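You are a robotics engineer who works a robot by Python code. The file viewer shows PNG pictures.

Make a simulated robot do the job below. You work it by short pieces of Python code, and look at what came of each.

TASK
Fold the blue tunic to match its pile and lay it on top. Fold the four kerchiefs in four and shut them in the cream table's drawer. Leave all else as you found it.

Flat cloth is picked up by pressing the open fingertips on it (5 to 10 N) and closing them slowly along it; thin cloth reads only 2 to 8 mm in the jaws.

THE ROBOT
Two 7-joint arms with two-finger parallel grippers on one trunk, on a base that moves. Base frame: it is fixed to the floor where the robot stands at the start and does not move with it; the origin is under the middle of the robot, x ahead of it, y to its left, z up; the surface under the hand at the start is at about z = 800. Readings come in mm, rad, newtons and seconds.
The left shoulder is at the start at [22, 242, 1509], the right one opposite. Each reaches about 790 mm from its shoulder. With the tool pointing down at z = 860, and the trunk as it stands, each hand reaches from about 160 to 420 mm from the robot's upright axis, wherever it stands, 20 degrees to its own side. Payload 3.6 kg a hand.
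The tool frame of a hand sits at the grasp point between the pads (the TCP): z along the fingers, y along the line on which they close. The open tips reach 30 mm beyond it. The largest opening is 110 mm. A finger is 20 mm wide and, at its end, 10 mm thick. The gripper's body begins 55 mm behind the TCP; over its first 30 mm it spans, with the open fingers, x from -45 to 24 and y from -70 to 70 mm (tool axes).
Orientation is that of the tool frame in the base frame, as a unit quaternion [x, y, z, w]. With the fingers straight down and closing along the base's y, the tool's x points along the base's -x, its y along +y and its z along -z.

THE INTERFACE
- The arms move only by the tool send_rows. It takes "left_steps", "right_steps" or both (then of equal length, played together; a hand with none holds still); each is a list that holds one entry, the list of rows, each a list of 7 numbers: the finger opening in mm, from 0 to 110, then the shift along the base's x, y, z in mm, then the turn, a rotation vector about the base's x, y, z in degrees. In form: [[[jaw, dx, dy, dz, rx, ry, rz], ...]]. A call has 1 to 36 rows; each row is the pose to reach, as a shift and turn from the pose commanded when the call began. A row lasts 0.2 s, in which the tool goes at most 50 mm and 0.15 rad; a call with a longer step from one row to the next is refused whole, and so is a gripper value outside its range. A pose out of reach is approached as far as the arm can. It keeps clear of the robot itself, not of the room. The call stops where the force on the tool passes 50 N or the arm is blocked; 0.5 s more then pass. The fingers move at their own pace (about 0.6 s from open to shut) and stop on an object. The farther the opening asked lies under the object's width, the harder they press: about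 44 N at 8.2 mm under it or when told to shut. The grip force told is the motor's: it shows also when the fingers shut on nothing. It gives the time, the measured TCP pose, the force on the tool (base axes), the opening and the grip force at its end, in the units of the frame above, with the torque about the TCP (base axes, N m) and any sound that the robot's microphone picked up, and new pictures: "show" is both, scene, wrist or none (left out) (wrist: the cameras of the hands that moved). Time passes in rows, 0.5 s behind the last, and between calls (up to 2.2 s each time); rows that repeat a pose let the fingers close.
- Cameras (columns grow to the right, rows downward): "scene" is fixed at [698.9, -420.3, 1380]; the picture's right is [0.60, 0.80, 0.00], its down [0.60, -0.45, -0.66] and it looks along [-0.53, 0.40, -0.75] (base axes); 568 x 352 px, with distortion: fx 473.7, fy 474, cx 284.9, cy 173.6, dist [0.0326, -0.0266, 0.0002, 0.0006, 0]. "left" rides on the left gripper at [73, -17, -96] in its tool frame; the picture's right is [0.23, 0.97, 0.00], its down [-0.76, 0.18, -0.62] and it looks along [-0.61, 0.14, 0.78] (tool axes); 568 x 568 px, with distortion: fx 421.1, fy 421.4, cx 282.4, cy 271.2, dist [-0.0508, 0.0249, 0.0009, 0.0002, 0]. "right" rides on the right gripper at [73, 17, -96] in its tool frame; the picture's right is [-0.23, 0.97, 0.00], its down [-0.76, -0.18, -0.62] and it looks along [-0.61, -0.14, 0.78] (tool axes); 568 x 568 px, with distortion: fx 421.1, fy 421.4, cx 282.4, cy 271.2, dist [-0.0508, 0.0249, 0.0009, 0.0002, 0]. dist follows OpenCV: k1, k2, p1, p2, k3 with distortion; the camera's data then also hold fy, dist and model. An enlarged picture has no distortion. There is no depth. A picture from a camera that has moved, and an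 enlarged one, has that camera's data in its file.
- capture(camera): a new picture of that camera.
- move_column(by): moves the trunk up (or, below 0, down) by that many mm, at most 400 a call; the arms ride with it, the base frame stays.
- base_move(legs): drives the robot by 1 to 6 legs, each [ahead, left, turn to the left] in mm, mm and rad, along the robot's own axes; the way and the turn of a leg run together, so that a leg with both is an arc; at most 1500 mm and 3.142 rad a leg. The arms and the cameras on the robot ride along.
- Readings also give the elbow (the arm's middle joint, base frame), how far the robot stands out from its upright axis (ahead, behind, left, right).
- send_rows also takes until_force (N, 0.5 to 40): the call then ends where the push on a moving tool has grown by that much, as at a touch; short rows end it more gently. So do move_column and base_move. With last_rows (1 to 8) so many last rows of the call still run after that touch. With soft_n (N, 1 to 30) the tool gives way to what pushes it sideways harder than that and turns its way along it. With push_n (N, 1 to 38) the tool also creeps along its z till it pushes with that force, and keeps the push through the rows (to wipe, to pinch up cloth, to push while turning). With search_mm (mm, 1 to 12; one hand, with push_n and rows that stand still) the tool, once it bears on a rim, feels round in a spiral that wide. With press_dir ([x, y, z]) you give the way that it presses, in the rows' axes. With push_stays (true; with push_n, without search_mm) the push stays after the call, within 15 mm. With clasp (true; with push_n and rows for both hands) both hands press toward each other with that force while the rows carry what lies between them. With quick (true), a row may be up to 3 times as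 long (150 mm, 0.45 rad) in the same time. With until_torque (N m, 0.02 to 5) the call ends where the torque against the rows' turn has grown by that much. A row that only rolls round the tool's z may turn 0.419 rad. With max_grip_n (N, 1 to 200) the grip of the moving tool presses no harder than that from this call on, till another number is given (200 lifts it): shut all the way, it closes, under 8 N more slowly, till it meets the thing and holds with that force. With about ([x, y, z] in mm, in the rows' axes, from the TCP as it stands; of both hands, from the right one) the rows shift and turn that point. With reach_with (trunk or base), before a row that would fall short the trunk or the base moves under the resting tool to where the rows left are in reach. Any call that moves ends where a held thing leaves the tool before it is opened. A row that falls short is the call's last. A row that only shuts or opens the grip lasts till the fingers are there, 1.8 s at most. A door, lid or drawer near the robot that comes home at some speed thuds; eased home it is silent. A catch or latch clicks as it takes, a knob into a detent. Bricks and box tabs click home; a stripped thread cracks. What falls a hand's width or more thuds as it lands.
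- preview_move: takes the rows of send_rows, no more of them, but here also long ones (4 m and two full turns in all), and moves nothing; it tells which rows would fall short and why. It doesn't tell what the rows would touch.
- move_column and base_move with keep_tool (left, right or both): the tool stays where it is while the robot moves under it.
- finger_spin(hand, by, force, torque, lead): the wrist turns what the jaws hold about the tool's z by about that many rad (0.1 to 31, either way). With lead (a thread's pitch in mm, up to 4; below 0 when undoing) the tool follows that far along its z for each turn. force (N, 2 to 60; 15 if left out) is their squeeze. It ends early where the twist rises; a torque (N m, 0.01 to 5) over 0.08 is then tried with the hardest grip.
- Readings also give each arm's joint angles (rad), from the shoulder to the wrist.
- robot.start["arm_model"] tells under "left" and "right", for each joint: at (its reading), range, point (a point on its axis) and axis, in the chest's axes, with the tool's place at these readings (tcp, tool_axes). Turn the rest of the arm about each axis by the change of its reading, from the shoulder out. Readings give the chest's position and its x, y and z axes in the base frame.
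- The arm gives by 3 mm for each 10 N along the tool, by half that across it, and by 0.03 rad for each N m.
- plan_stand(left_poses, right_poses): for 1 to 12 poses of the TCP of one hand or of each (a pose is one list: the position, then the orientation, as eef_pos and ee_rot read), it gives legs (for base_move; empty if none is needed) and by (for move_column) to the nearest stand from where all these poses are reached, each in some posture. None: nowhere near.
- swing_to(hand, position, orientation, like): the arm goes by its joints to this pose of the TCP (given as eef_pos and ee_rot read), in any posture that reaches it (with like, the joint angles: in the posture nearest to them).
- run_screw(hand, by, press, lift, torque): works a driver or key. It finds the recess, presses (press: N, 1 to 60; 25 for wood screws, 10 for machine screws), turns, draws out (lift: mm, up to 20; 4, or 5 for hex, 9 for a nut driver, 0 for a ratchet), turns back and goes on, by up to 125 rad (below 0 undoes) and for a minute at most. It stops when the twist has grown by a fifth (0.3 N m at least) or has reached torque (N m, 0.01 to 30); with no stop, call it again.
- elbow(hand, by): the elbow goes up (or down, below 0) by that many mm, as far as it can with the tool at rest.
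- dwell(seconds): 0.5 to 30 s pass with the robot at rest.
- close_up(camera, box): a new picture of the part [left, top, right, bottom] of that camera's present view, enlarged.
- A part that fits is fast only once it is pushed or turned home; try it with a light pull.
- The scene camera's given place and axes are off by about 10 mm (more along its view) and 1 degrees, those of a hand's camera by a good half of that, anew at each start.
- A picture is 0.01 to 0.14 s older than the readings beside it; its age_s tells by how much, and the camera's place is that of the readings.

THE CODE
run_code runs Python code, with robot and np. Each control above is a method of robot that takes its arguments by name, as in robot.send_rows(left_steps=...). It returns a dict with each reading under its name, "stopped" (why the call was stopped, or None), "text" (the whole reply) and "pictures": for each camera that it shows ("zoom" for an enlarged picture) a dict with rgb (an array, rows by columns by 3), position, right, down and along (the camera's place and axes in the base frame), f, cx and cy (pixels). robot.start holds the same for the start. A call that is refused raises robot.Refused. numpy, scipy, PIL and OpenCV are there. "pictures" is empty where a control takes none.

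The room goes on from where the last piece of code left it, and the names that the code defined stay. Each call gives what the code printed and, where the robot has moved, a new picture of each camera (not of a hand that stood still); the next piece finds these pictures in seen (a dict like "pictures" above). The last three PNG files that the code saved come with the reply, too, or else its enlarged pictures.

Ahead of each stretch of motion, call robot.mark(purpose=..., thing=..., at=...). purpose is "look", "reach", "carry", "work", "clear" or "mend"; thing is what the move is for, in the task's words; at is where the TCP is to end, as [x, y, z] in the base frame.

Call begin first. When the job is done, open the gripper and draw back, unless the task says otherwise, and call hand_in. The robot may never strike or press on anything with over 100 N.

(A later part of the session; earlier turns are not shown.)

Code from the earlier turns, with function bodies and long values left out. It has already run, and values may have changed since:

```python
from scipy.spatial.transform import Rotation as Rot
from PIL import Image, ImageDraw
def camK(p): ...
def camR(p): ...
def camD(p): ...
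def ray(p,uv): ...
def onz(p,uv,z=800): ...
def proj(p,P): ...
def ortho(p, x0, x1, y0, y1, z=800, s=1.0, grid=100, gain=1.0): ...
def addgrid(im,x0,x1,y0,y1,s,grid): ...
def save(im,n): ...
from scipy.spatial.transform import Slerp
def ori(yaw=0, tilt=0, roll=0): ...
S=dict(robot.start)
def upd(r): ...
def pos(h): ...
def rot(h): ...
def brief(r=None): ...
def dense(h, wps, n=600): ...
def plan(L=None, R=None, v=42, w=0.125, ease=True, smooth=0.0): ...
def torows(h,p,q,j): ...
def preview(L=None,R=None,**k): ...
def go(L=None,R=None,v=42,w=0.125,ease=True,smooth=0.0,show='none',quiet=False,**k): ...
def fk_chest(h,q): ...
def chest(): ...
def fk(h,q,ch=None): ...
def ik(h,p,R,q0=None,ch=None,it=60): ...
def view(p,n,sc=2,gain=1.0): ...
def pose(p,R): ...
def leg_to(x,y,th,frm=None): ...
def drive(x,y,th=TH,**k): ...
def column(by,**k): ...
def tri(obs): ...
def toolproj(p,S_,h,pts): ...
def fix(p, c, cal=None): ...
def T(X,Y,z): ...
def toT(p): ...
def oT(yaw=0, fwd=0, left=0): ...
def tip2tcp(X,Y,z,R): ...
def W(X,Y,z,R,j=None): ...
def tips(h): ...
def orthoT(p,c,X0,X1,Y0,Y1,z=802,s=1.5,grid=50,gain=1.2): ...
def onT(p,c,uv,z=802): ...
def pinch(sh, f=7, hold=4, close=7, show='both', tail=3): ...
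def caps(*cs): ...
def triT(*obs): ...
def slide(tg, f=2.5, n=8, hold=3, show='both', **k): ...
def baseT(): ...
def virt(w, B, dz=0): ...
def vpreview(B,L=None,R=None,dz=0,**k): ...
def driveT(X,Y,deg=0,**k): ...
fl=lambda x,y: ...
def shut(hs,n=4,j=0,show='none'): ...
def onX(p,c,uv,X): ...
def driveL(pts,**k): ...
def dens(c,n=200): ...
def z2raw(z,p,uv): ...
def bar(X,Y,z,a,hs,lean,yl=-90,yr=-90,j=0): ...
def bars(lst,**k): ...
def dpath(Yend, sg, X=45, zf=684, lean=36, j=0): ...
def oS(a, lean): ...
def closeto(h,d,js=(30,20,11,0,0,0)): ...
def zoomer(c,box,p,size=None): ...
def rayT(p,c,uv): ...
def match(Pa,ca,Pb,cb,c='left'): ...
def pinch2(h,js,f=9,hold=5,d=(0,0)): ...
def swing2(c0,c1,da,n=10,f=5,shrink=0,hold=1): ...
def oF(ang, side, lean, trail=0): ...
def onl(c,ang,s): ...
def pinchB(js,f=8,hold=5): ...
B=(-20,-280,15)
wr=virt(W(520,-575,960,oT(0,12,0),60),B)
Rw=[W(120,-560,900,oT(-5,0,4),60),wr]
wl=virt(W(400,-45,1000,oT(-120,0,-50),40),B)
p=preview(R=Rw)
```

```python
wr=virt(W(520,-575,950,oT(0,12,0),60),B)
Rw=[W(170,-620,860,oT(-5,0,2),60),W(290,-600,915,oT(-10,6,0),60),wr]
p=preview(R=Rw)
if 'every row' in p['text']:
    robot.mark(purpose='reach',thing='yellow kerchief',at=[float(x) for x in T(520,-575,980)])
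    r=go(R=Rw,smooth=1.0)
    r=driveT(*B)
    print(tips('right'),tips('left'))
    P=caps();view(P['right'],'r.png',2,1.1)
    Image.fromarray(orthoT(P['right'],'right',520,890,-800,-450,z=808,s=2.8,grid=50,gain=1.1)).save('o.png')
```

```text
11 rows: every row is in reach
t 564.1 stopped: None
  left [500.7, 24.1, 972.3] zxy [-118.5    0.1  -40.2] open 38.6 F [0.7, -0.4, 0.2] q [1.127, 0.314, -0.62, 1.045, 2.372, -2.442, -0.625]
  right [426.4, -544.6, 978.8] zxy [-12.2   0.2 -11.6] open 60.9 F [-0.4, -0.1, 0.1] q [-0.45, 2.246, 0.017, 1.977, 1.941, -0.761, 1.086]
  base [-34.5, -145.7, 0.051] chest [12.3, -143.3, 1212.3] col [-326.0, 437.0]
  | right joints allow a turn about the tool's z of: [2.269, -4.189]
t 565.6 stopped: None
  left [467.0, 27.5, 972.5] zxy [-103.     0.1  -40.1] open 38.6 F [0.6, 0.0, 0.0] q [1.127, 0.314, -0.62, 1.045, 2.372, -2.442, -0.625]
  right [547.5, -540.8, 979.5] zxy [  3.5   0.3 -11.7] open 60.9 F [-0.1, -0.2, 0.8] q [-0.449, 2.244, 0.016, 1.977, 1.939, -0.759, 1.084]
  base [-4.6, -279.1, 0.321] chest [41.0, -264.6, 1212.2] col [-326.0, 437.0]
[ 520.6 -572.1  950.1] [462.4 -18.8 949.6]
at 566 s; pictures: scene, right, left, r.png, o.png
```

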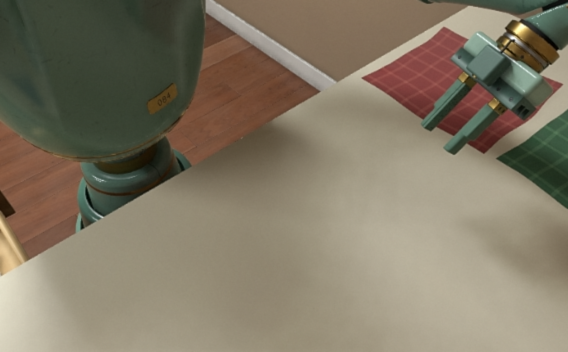

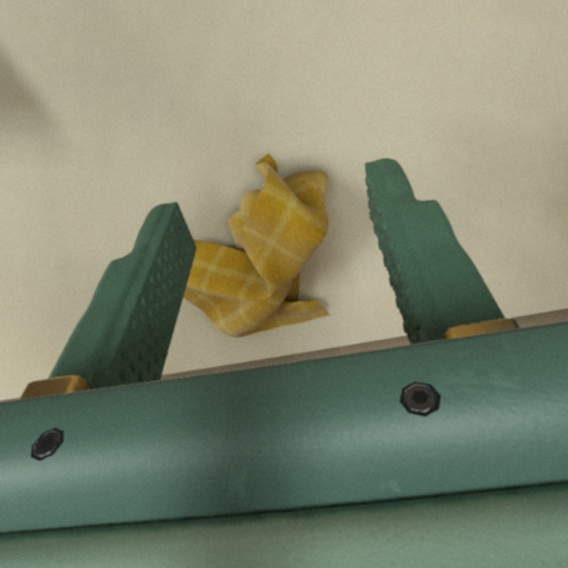

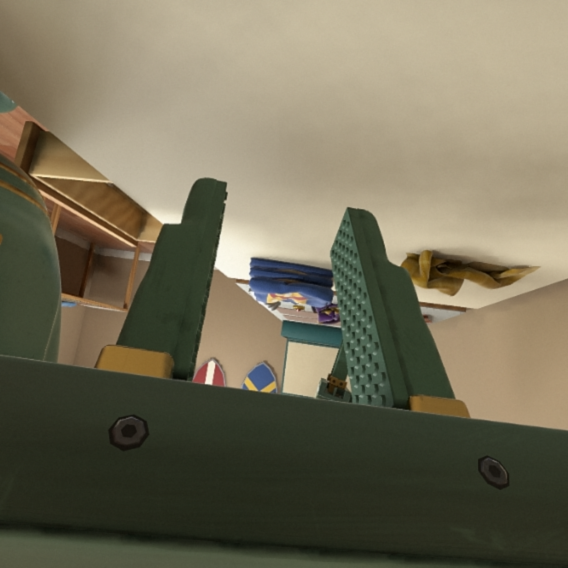

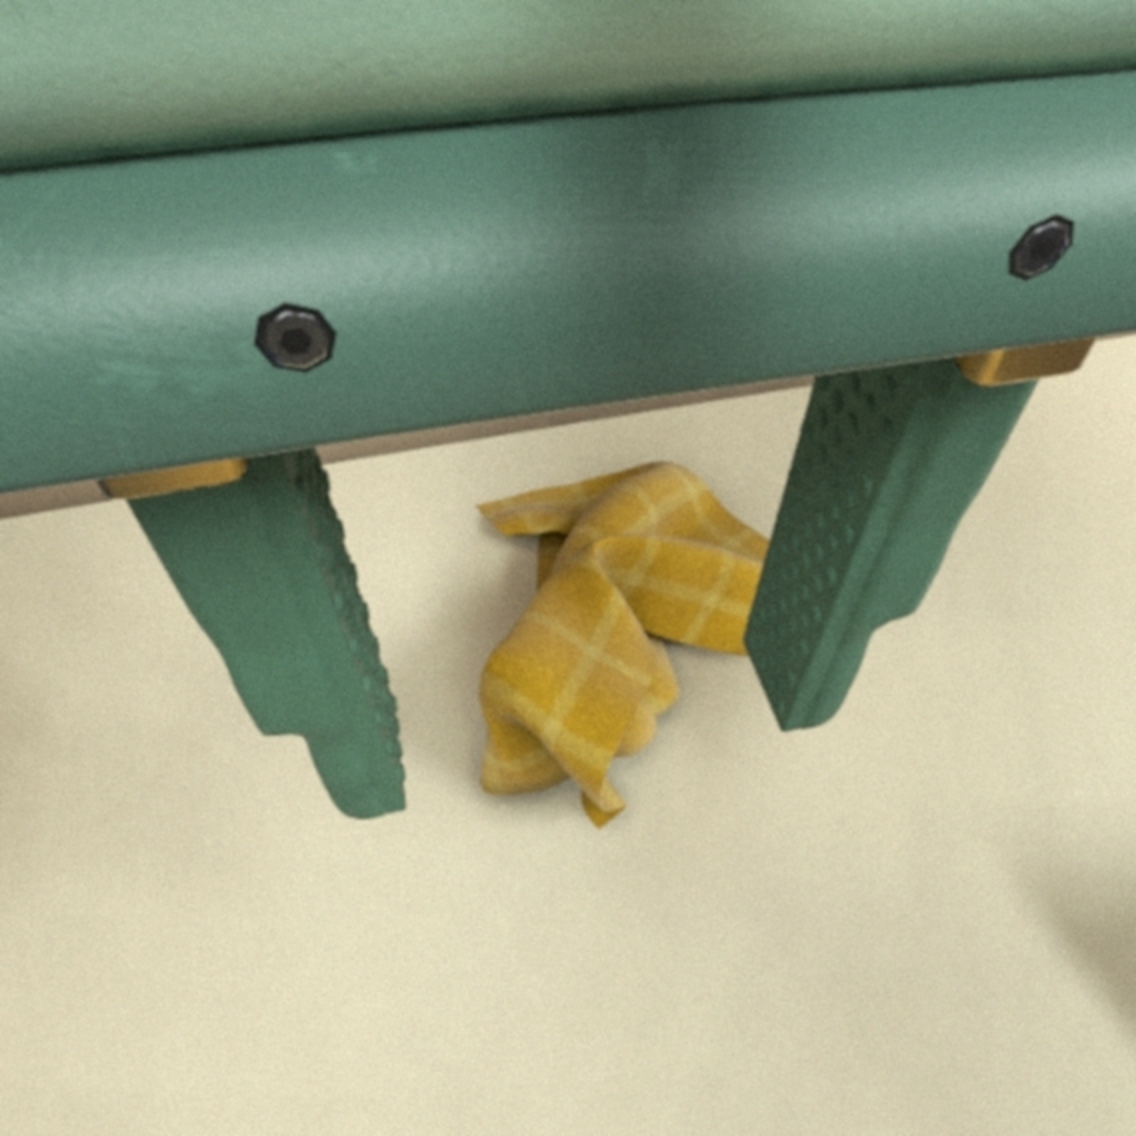

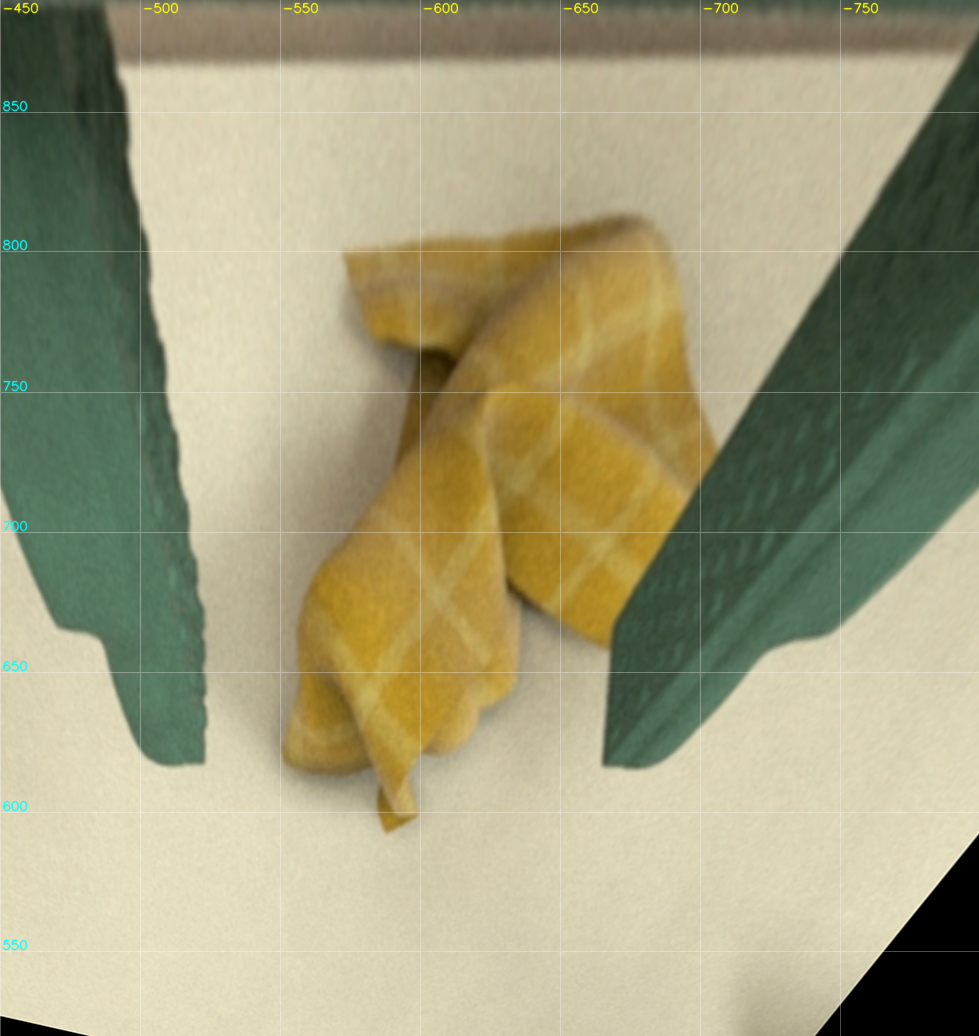

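```python
zr,fr=zoomer('right',[215,135,345,265],P['right'],(1000,1000))
Image.fromarray(zr['rgb']).resize((1000,1000),Image.LANCZOS).save('zr.png')
zl,flz=zoomer('left',[390,225,490,325],P['left'],(1000,1000))
Image.fromarray(np.clip(zl['rgb']*1.4,0,255).astype(np.uint8)).resize((1000,1000),Image.LANCZOS).save('zl.png')
```

```text
at 566 s; pictures: zr.png, zl.png
```

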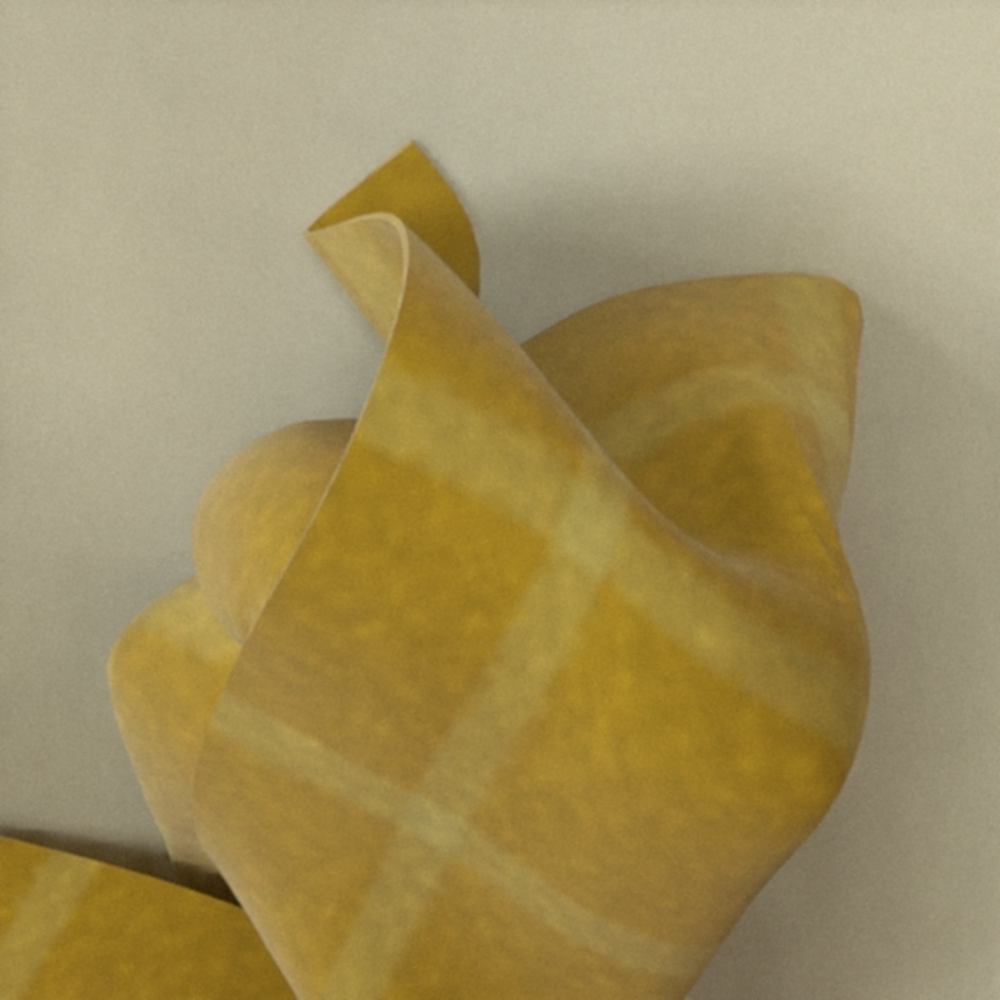

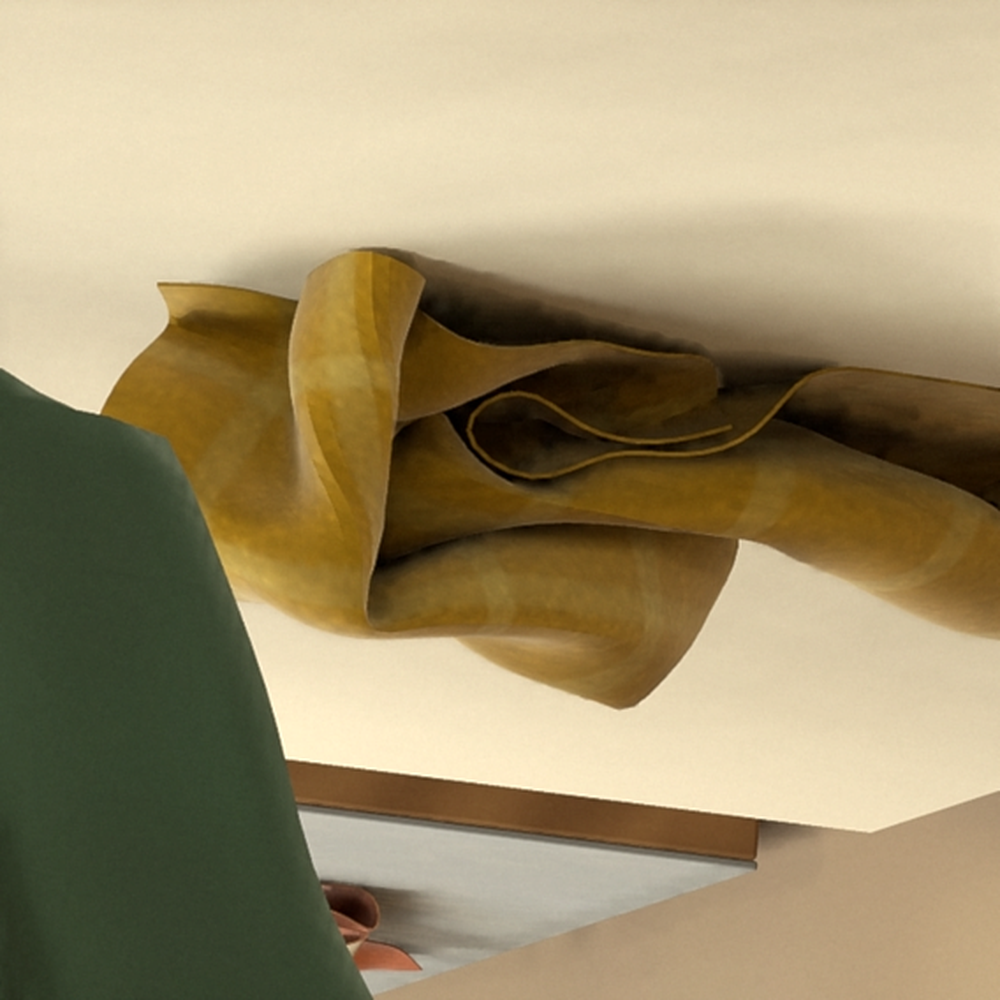

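```python
for a,b in [((412,142),(160,284)),((308,232),(168,322)),((395,218),(103,412)),((850,290),(365,250))]:
    print(triT((P['right'],'right',fr(*a)),(P['left'],'left',flz(*b))))
for uv in [(356,430),(580,520),(480,290),(525,345)]:
    print([onT(P['right'],'right',np.array([fr(*uv)]),z) for z in (805,825,845)])
```

```text
(array([ 597.5, -589.3,  792.1]), [6.4, 2.7])
(array([ 601.6, -600.6,  795.8]), [7.1, 3.0])
(array([ 589.6, -589.5,  815.7]), [6.4, 2.6])
(array([ 623.4, -551.2,  794. ]), [6.1, 2.9])
[array([[ 625. , -601.2,  805. ]]), array([[ 609.4, -597.6,  825. ]]), array([[ 593.9, -594. ,  845. ]])]
[array([[ 641.9, -582.1,  805. ]]), array([[ 625., -580.,  825.]]), array([[ 608.2, -577.9,  845. ]])]
[array([[ 611.8, -585.7,  805. ]]), array([[ 597.4, -583.3,  825. ]]), array([[ 582.9, -580.9,  845. ]])]
[array([[ 619.2, -582.9,  805. ]]), array([[ 604.1, -580.8,  825. ]]), array([[ 589. , -578.6,  845. ]])]
at 566 s; pictures: none, as the robot has not moved
```

```python
Rg=oT(0,20,0)
Rw=[W(585,-589,850,Rg,34),W(597,-590,822,Rg,32)]
p=preview(R=Rw+[W(601,-590,805,Rg,32)])
robot.mark(purpose='reach',thing='yellow kerchief',at=[float(x) for x in tip2tcp(601,-590,806,Rg)])
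r=go(R=[W(580,-589,850,Rg,34)],v=36)
p=caps('right')['right'];view(p,'r.png',2,1.1);print(tips('right'))
```

```text
5 rows: every row is in reach
t 567.1 stopped: None
  left [467.4, 26.2, 972.7] zxy [-103.1    0.1  -40.1] open 38.6 F [0.7, -0.1, 0.1] q [1.127, 0.314, -0.62, 1.045, 2.372, -2.442, -0.625]
  right [604.0, -555.3, 877.7] zxy [  3.4  -0.3 -19.9] open 33.9 F [0.2, -0.4, 0.7] q [-0.913, 2.265, 0.166, 1.721, 1.454, -0.447, 1.311]
  base [-4.6, -279.2, 0.319] chest [41.5, -265.7, 1212.4] col [-326.0, 437.0]
  | right joints allow a turn about the tool's z of: [1.745, -4.887]
[ 580.2 -590.3  849.5]
at 567 s; pictures: scene, right, r.png
```

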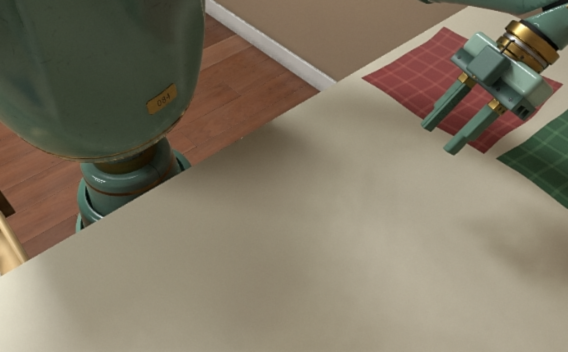

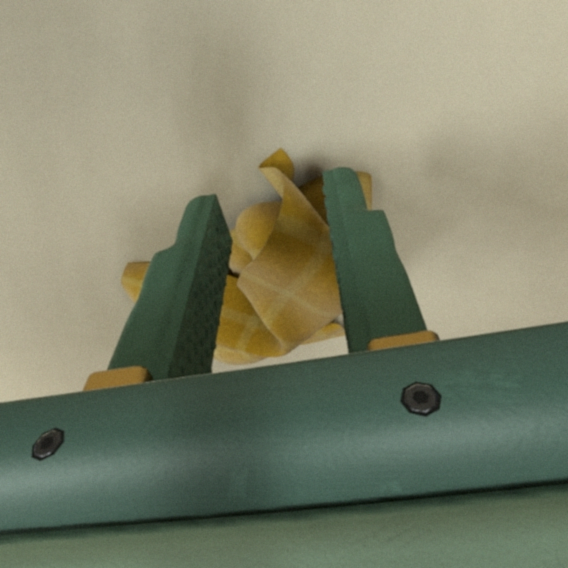

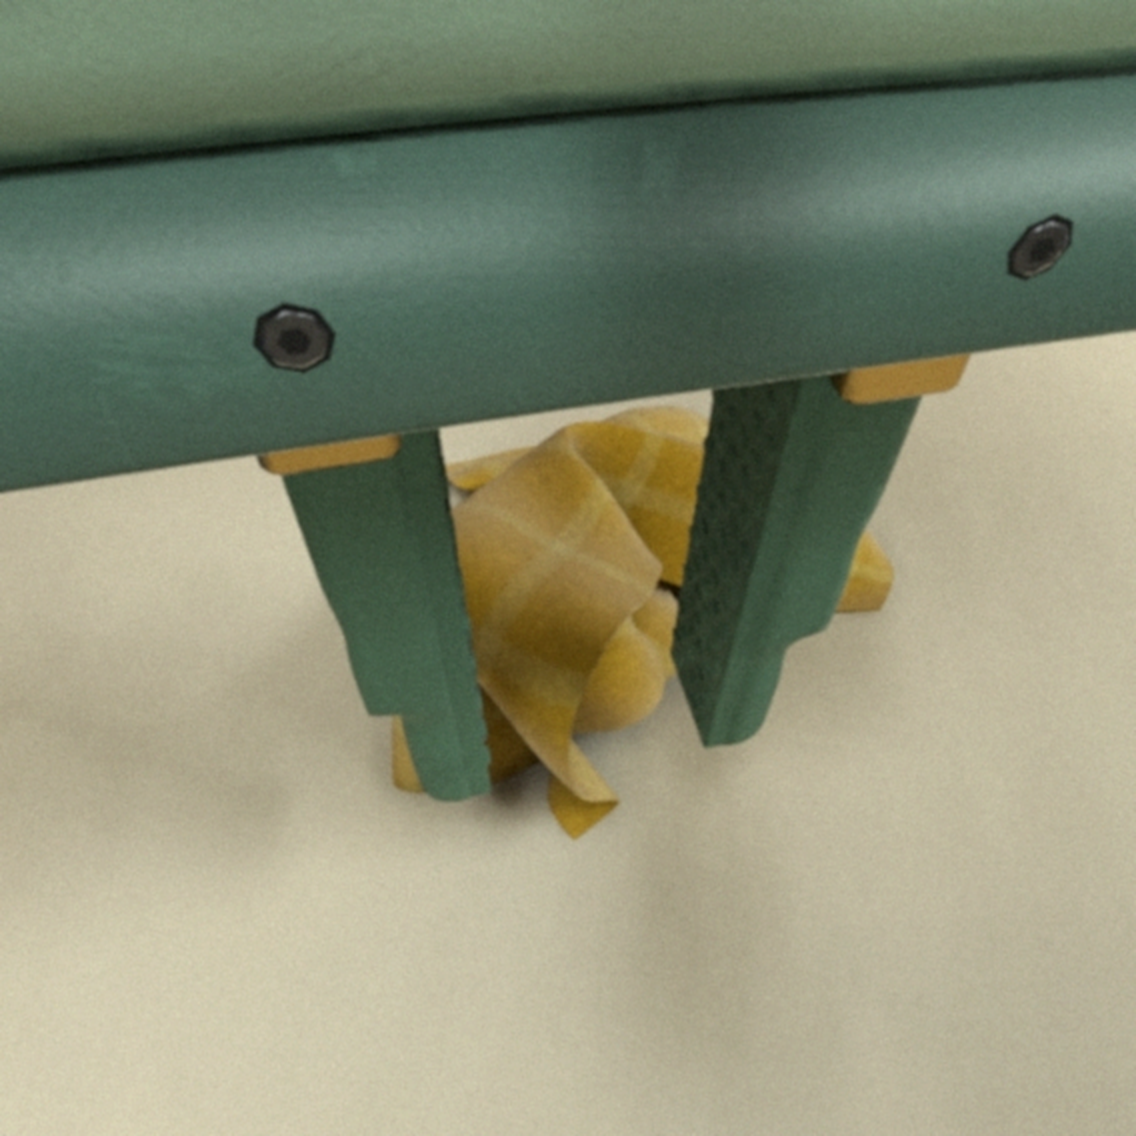

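```python
print(triT((P['right'],'right',fr(412,142)),(p,'right',(567-576/2,567-838/2))))
print(triT((P['right'],'right',fr(308,232)),(p,'right',(567-618/2,567-802/2))))
print(onT(p,'right',np.array([[567-576/2,567-838/2]]),802))
```

```text
(array([ 597.9, -589.2,  799.9]), [0.7, 1.1])
(array([ 603.1, -600.3,  802.7]), [0.3, 0.4])
[[ 596.2 -589.4  802. ]]
at 567 s; pictures: none, as the robot has not moved
```

```python
r=go(R=[W(596,-591,822,Rg,32),W(603,-591,808,Rg,32)],v=25,quiet=True,smooth=0.5)
print(tips('right'),S['right_wrist_force'])
r=pinch2('right',[26,20,13,6,0,0,0],f=4,hold=2)
p=caps('right')['right'];view(p,'r.png',2,1.1)
```

```text
[ 602.5 -590.7  807.6] [-0.1, -1.0, 0.4]
1.7 42.4 [0.7, -2.7, 4.7] [0.03, 0.03, 0.03] [ 604.6 -591.3  804.2]
at 576 s; pictures: scene, right, r.png
```

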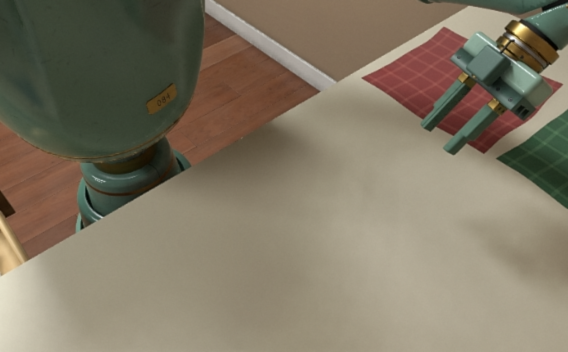

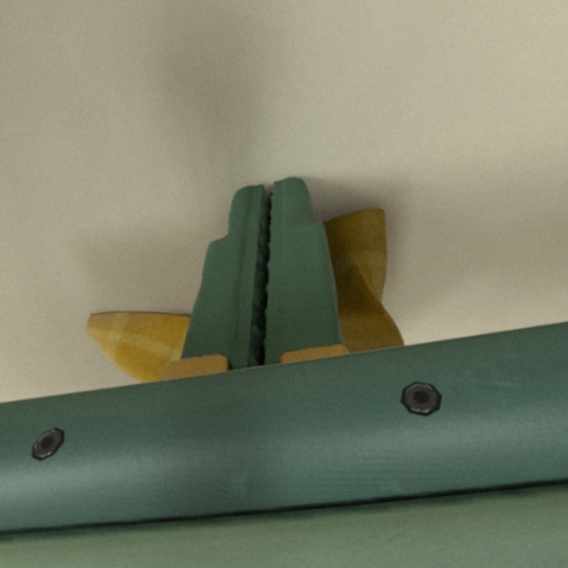

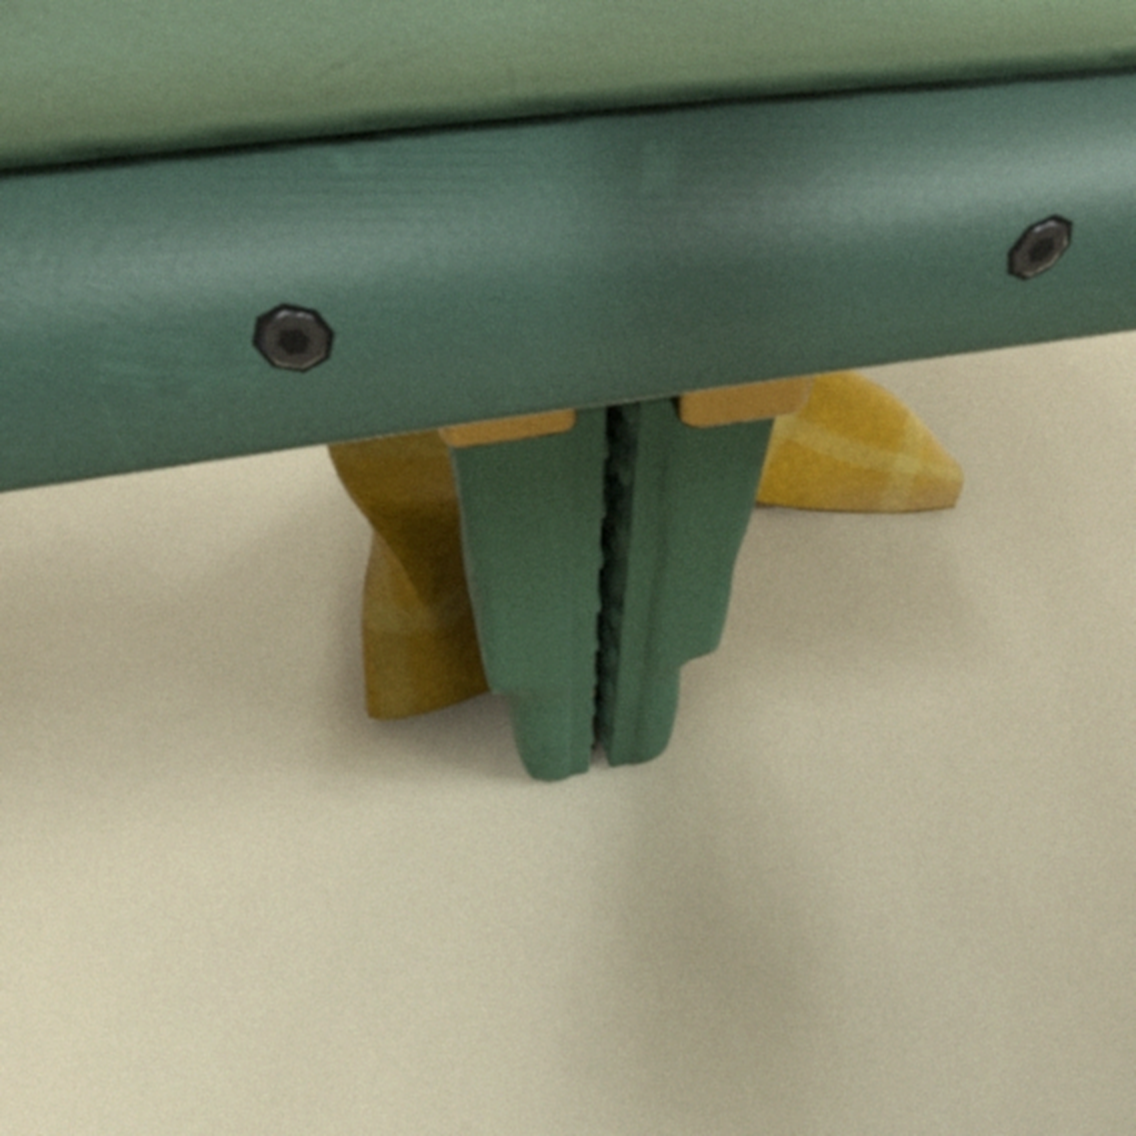

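```python
B=(-40,-140,0)
hr=virt(W(447,-200,1300,oT(0,45,0),0),B);hl=virt(W(480,-25,1040,oT(-150,0,-112),40),B)
print(toT(hr[0]),toT(hl[0]))
Rw=[W(590,-570,880,oT(2,22,0),0),W(520,-400,1150,oT(10,35,0),0),hr]
lp=(pos('left'),rot('left'),40)
mid=virt(W(480,0,1000,oT(-135,0,-75),40),B)
Lw=[lp,mid,hl]
p=preview(L=Lw,R=Rw)
```

```text
[ 444.4 -216.8 1321.2] [ 444.7   -6.9 1028.8]
17 rows: right hand would fall short: row 15, 16, 17 (row 15: joint 2 at its end (1 is at the shoulder); short by 8.0 mm and 0.0 rad; another posture of the arm reaches the last pose; with reach_with the robot looks for a place from which the rows are in reach)
at 576 s; pictures: scene
```

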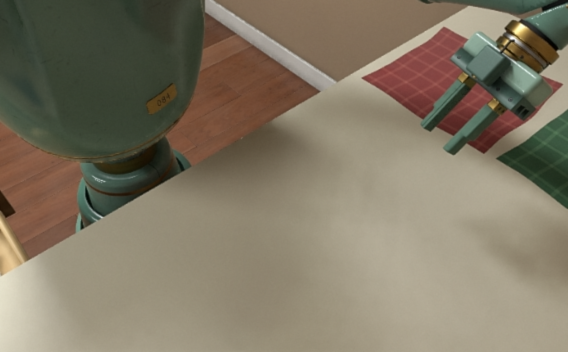

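```python
for o,xyz in [((60,25,35),(447,-200,1300)),((90,30,35),(447,-200,1300)),((45,45,20),(447,-200,1300)),((0,60,0),(447,-200,1300)),((60,35,35),(447,-200,1280))]:
    hr=virt(W(*xyz,oT(*o),0),B)
    R1=oT(2,22,0);mid=Slerp([0,1],Rot.concatenate([R1,hr[1]]))(0.6)
    Rw=[W(590,-570,880,R1,0),W(520,-400,1150,mid,0),hr]
    print(o,end=' ');p=preview(R=Rw)
```

```text
(60, 25, 35) 17 rows: every row is in reach
(90, 30, 35) 17 rows: every row is in reach
(45, 45, 20) 17 rows: every row is in reach
(0, 60, 0) 17 rows: right hand would fall short: row 16, 17 (row 16: joint 2 at its end (1 is at the shoulder); short by 31.0 mm and 0.035 rad; another posture of the arm reaches the last pose; with reach_with the robot looks for a place from which the rows are in reach)
(60, 35, 35) 16 rows: every row is in reach
at 576 s; pictures: scene
```

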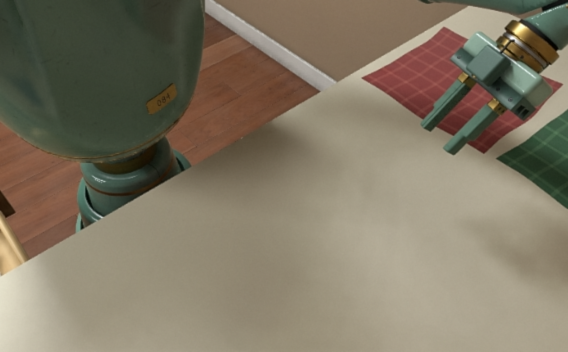

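```python
hr=virt(W(447,-200,1300,oT(60,25,35),0),B)
R1=oT(2,22,0);mid=Slerp([0,1],Rot.concatenate([R1,hr[1]]))(0.6)
Rw=[W(592,-572,880,R1,0),W(520,-410,1160,mid,0),hr]
Lw=[virt(W(485,-15,970,oT(-122,0,-50),40),B),virt(W(480,0,1010,oT(-138,0,-85),40),B),hl]
p=preview(L=Lw,R=Rw)
if 'every row' in p['text']:
    robot.mark(purpose='carry',thing='yellow kerchief',at=[float(x) for x in T(447,-200,1320)])
    r=go(L=Lw,R=Rw,smooth=1.0)
    r=driveT(*B)
    print(tips('right'),tips('left'))
    P=caps();view(P['left'],'l.png',2,1.2);view(P['scene'],'s.png',2,1.1)
```

```text
19 rows: every row is in reach
t 579.8 stopped: None
  left [444.6, 19.6, 1028.2] zxy [ -38.6   53.2 -128.8] open 38.6 F [1.7, -0.3, -0.1] q [0.611, 0.035, 0.211, 1.223, 2.649, -2.126, -1.677]
  right [470.0, -201.4, 1321.3] zxy [ 70.2  -0.6 -42.1] open 1.7 F [-0.2, -0.1, 0.3] q [-0.541, 2.477, 1.25, 1.805, 2.463, -1.129, 0.506]
  base [-4.6, -279.2, 0.319] chest [41.5, -265.8, 1212.5] col [-326.0, 437.0]
  | left joints allow a turn about the tool's z of: [1.92, -4.887]
  | right joints allow a turn about the tool's z of: [2.618, -3.84]
t 581.8 stopped: None
  left [478.5, 31.5, 1028.3] zxy [ -53.7   53.4 -128.6] open 38.6 F [1.4, -0.7, -0.1] q [0.611, 0.037, 0.211, 1.223, 2.648, -2.126, -1.676]
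  right [445.7, -189.5, 1321.3] zxy [ 55.3  -0.7 -42.1] open 1.7 F [-0.3, -0.3, 0.3] q [-0.541, 2.475, 1.248, 1.806, 2.463, -1.127, 0.504]
  base [-29.1, -145.1, 0.068] chest [15.6, -141.4, 1212.4] col [-326.0, 437.0]
[ 446.3 -199.9 1299.1] [ 479.6  -24.8 1039.5]
at 582 s; pictures: scene, right, left, l.png, s.png
```

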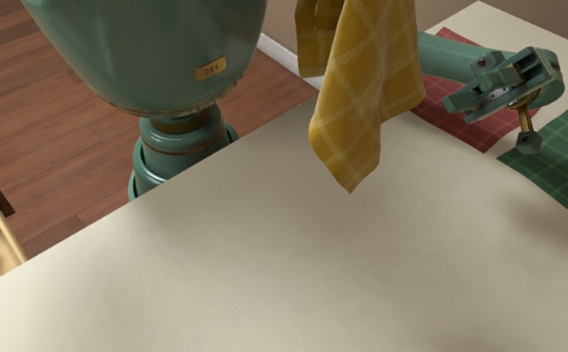

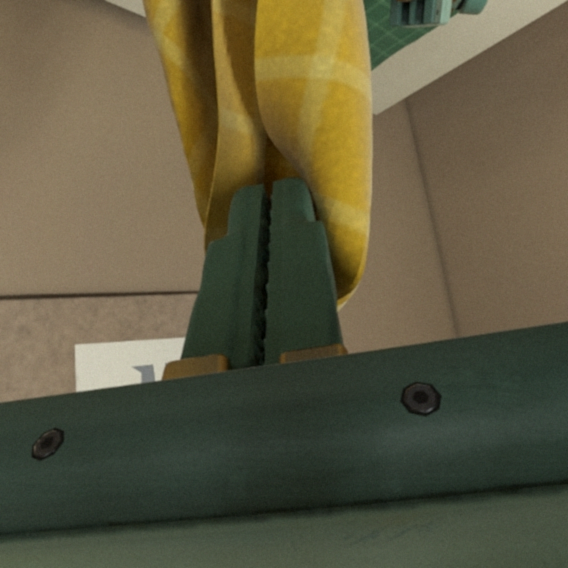

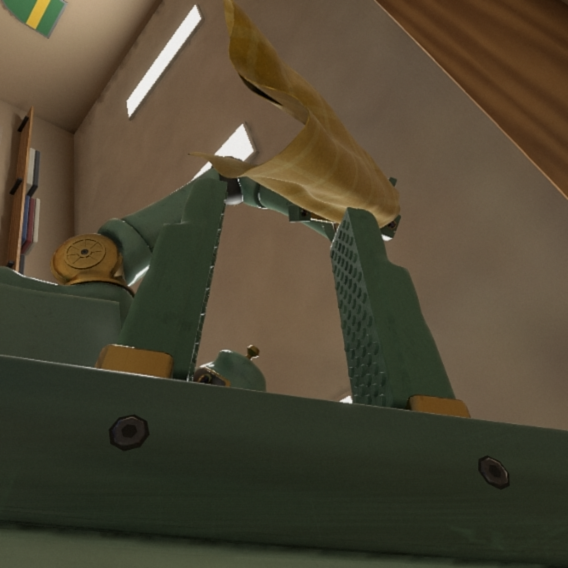

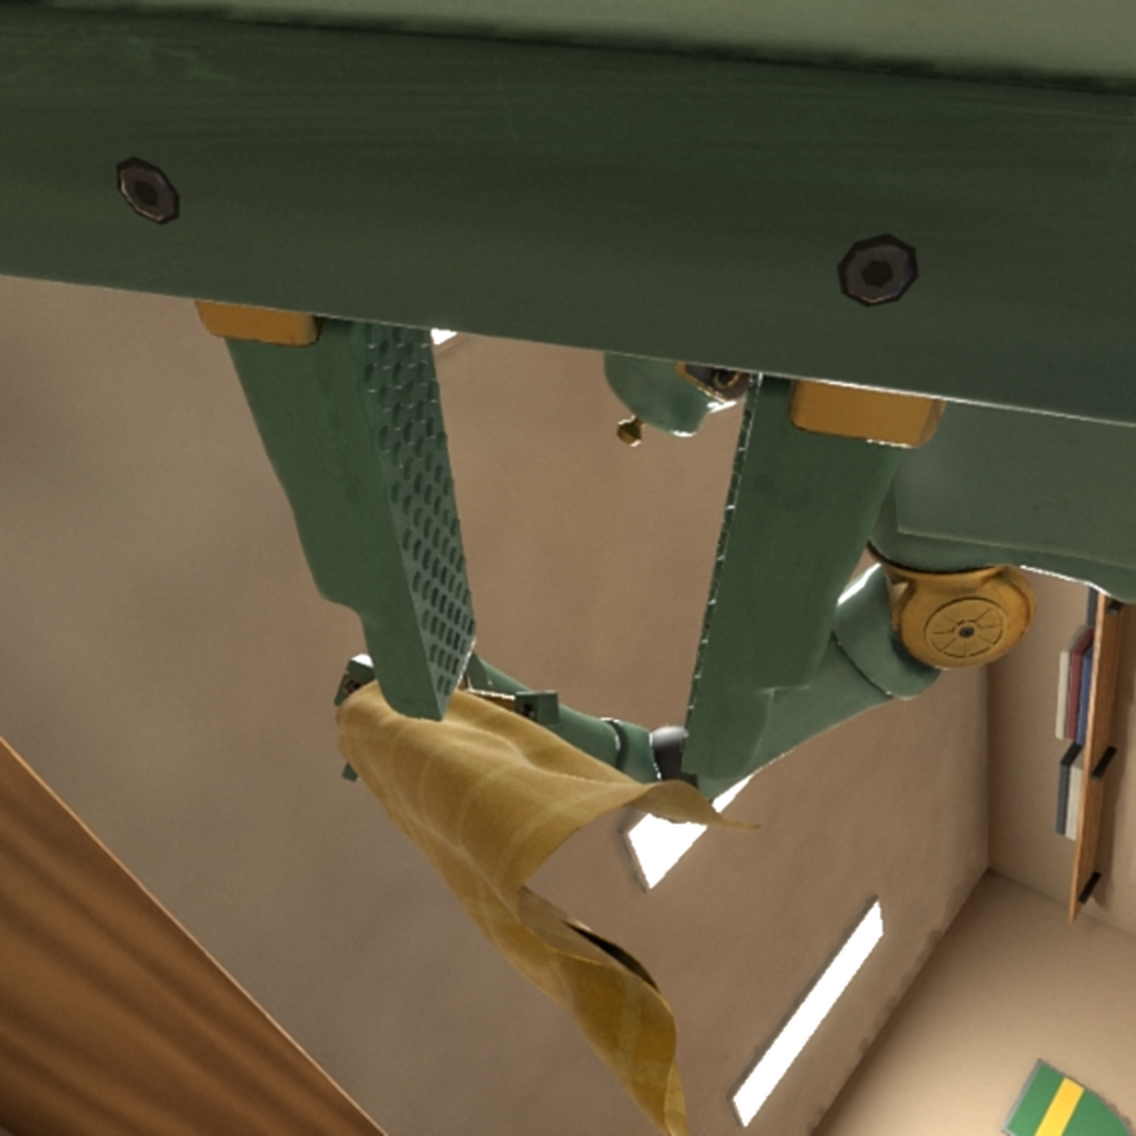

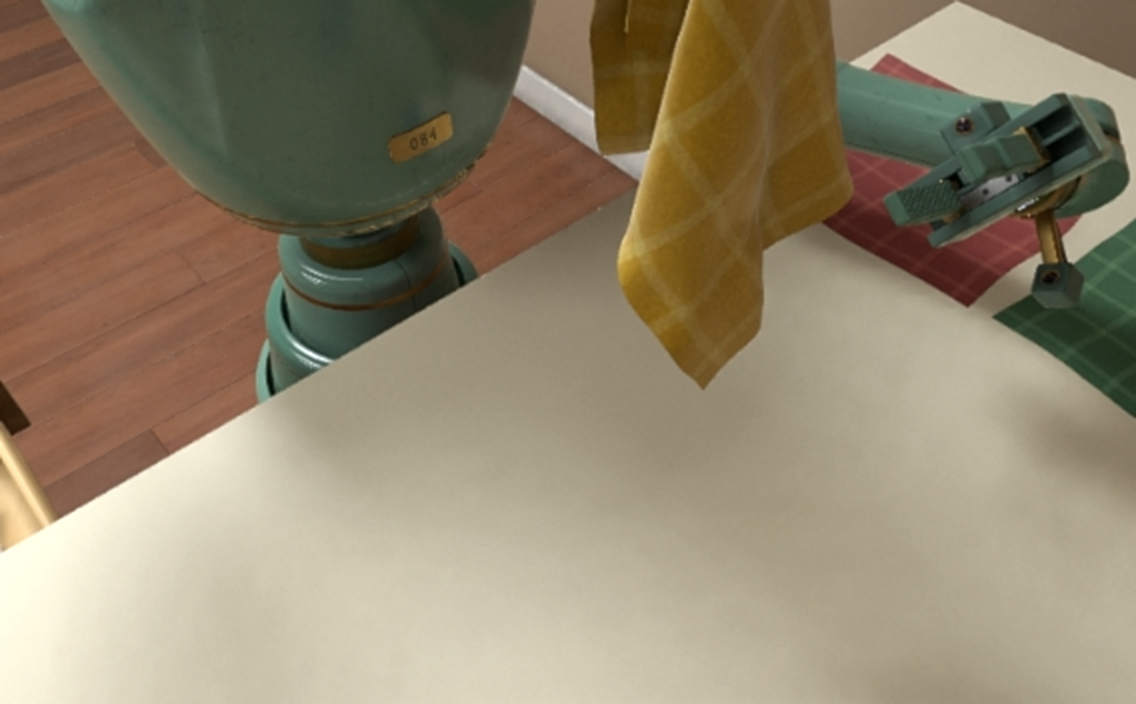

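```python
zl,flz=zoomer('left',[170,60,350,240],P['left'],(1000,1000))
Image.fromarray(np.clip(zl['rgb']*1.5,0,255).astype(np.uint8)).resize((1000,1000),Image.LANCZOS).save('zl.png')
zs,fs=zoomer('scene',[250,0,460,210],P['scene'],(1000,1000))
Image.fromarray(np.clip(zs['rgb']*1.3,0,255).astype(np.uint8)).resize((1000,1000),Image.LANCZOS).save('zs.png')
for uv in [(190,154),(222,175),(240,172),(305,125)]:
    o,d=rayT(P['left'],'left',uv);print(uv,[ (o+d*t).round(0).tolist() for t in (200,250,300,350)])
for uv in [(351,194),(425,97),(299,76),(382,124)]:
    o,d=rayT(P['scene'],'scene',uv);print(uv,[ (o+d*((z-o[2])/d[2])).round(0).tolist() for z in (1080,1040,1000,940)])
```

```text
(190, 154) [[452.0, -90.0, 1034.0], [432.0, -129.0, 1056.0], [411.0, -169.0, 1078.0], [391.0, -209.0, 1100.0]]
(222, 175) [[455.0, -82.0, 1048.0], [435.0, -120.0, 1074.0], [415.0, -158.0, 1100.0], [395.0, -195.0, 1126.0]]
(240, 172) [[461.0, -81.0, 1054.0], [443.0, -119.0, 1081.0], [424.0, -156.0, 1108.0], [406.0, -194.0, 1136.0]]
(305, 125) [[495.0, -85.0, 1065.0], [485.0, -124.0, 1095.0], [475.0, -163.0, 1125.0], [466.0, -202.0, 1155.0]]
(351, 194) [[521.0, -257.0, 1080.0], [501.0, -231.0, 1040.0], [481.0, -204.0, 1000.0], [450.0, -164.0, 940.0]]
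(425, 97) [[482.0, -109.0, 1080.0], [457.0, -63.0, 1040.0], [431.0, -17.0, 1000.0], [393.0, 51.0, 940.0]]
(299, 76) [[371.0, -181.0, 1080.0], [331.0, -145.0, 1040.0], [291.0, -109.0, 1000.0], [232.0, -54.0, 940.0]]
(382, 124) [[480.0, -172.0, 1080.0], [455.0, -134.0, 1040.0], [429.0, -97.0, 1000.0], [391.0, -41.0, 940.0]]
at 584 s; pictures: zl.png, zs.png
```

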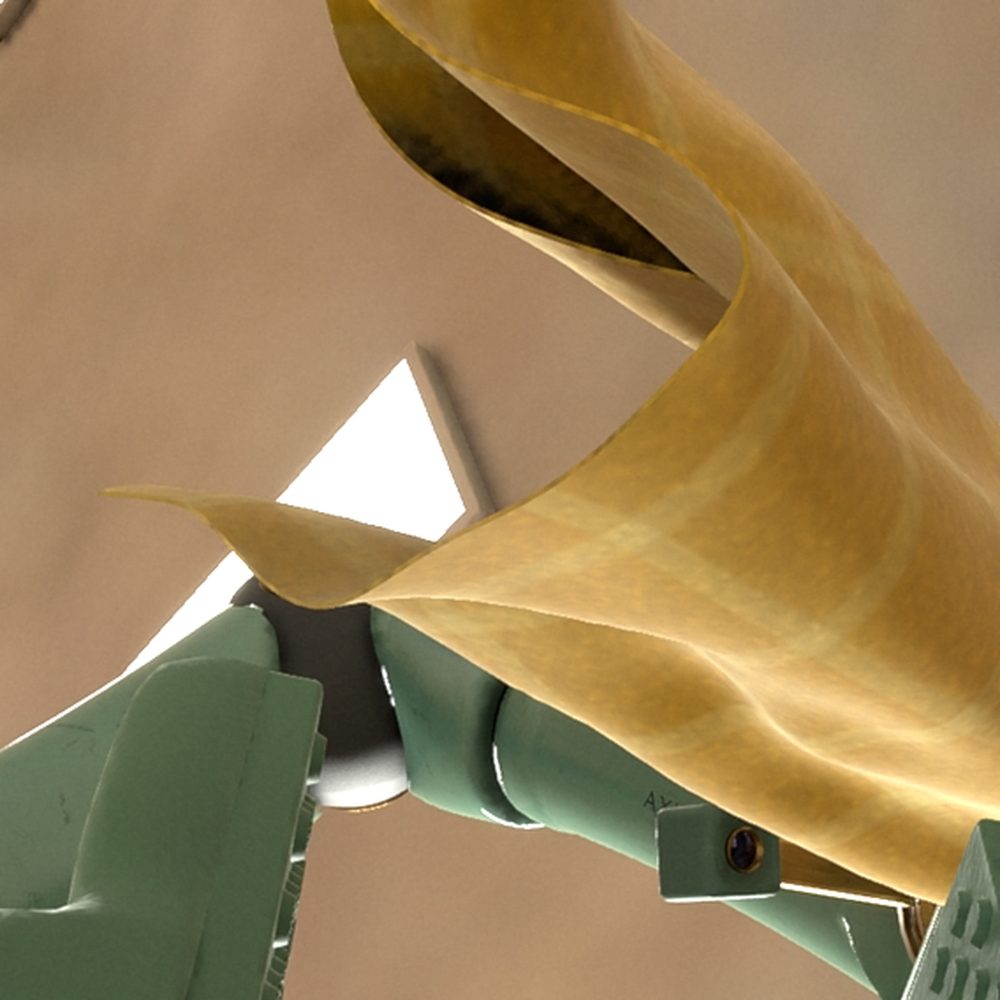

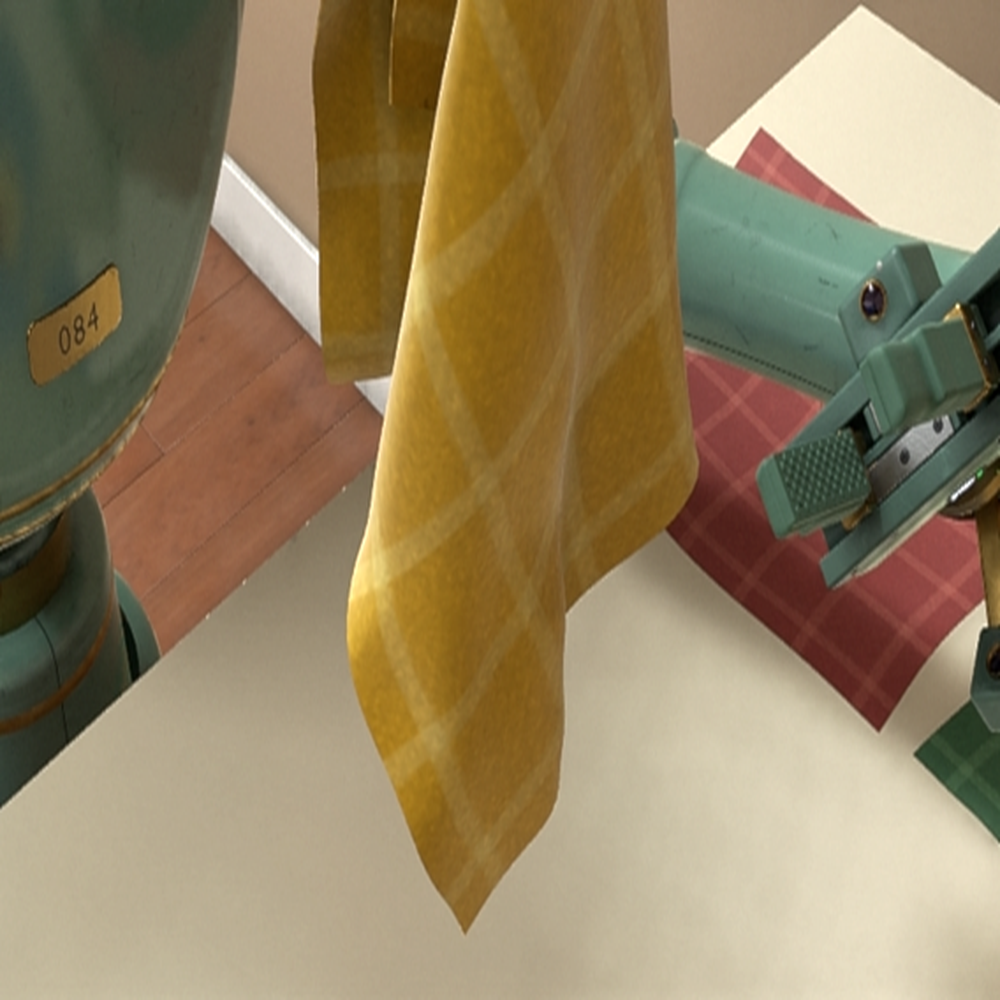

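```python
print('corner',triT((P['left'],'left',flz(100,492)),(P['scene'],'scene',fs(328,382))))
print('bend',triT((P['left'],'left',flz(330,607)),(P['scene'],'scene',fs(695,480))))
print('notch',triT((P['left'],'left',flz(745,260)),(P['scene'],'scene',fs(565,612))))
print('bottom',triT((P['left'],'left',(224,-3)),(P['scene'],'scene',fs(465,933))))
print('edge up',triT((P['left'],'left',flz(440,541)),(P['scene'],'scene',fs(317,120))))
for uv in [(390,103),(392,0)]:
    o,d=rayT(P['scene'],'scene',fs(*uv));print(uv,[ (o+d*((z-o[2])/d[2])).round(0).tolist() for z in (1160,1130,1100,1070)])
```

```text
corner (array([ 393.7, -206.3, 1096.5]), [3.9, 2.9])
bend (array([ 461.3,  -77.7, 1045.7]), [0.2, 0.1])
notch (array([ 487.4, -186. , 1110.6]), [26.7, 19.5])
bottom (array([ 496.7, -242.2, 1056.3]), [16.1, 9.8])
edge up (array([ 404.9, -224.9, 1164. ]), [9.8, 10.3])
(390, 103) [[401.0, -187.0, 1160.0], [365.0, -151.0, 1130.0], [329.0, -115.0, 1100.0], [292.0, -80.0, 1070.0]]
(392, 0) [[373.0, -160.0, 1160.0], [333.0, -120.0, 1130.0], [293.0, -81.0, 1100.0], [253.0, -42.0, 1070.0]]
at 584 s; pictures: none, as the robot has not moved
```

```python
Pa=caps('left','scene')
Lw=[W(405,-55,1000,oT(-140,0,-122),40)]
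p=preview(L=Lw)
robot.mark(purpose='reach',thing='yellow kerchief',at=[float(x) for x in T(420,-130,1050)])
if 'every row' in p['text']:
    r=go(L=Lw,v=32)
    Pb=caps('left','scene')
    im=np.hstack([Pa['left']['rgb'],Pb['left']['rgb']]);Image.fromarray(np.clip(im*1.4,0,255).astype(np.uint8)).resize((1704,852),Image.LANCZOS).save('ab.png')
```

```text
4 rows: every row is in reach
t 586.2 stopped: None
  left [405.8, -6.1, 984.3] zxy [ -53.9   40.5 -134.5] open 38.6 F [1.6, -1.0, -0.4] q [0.34, -0.059, 0.171, 1.372, 2.765, -2.107, -1.637]
  right [445.6, -189.1, 1321.3] zxy [ 55.3  -0.7 -42.1] open 1.7 F [-0.4, -0.5, 0.1] q [-0.541, 2.475, 1.248, 1.806, 2.463, -1.127, 0.504]
  base [-29.1, -145.0, 0.068] chest [15.5, -141.0, 1212.4] col [-326.0, 437.0]
  | left joints allow a turn about the tool's z of: [0.524, -4.887]
at 586 s; pictures: scene, left, ab.png
```

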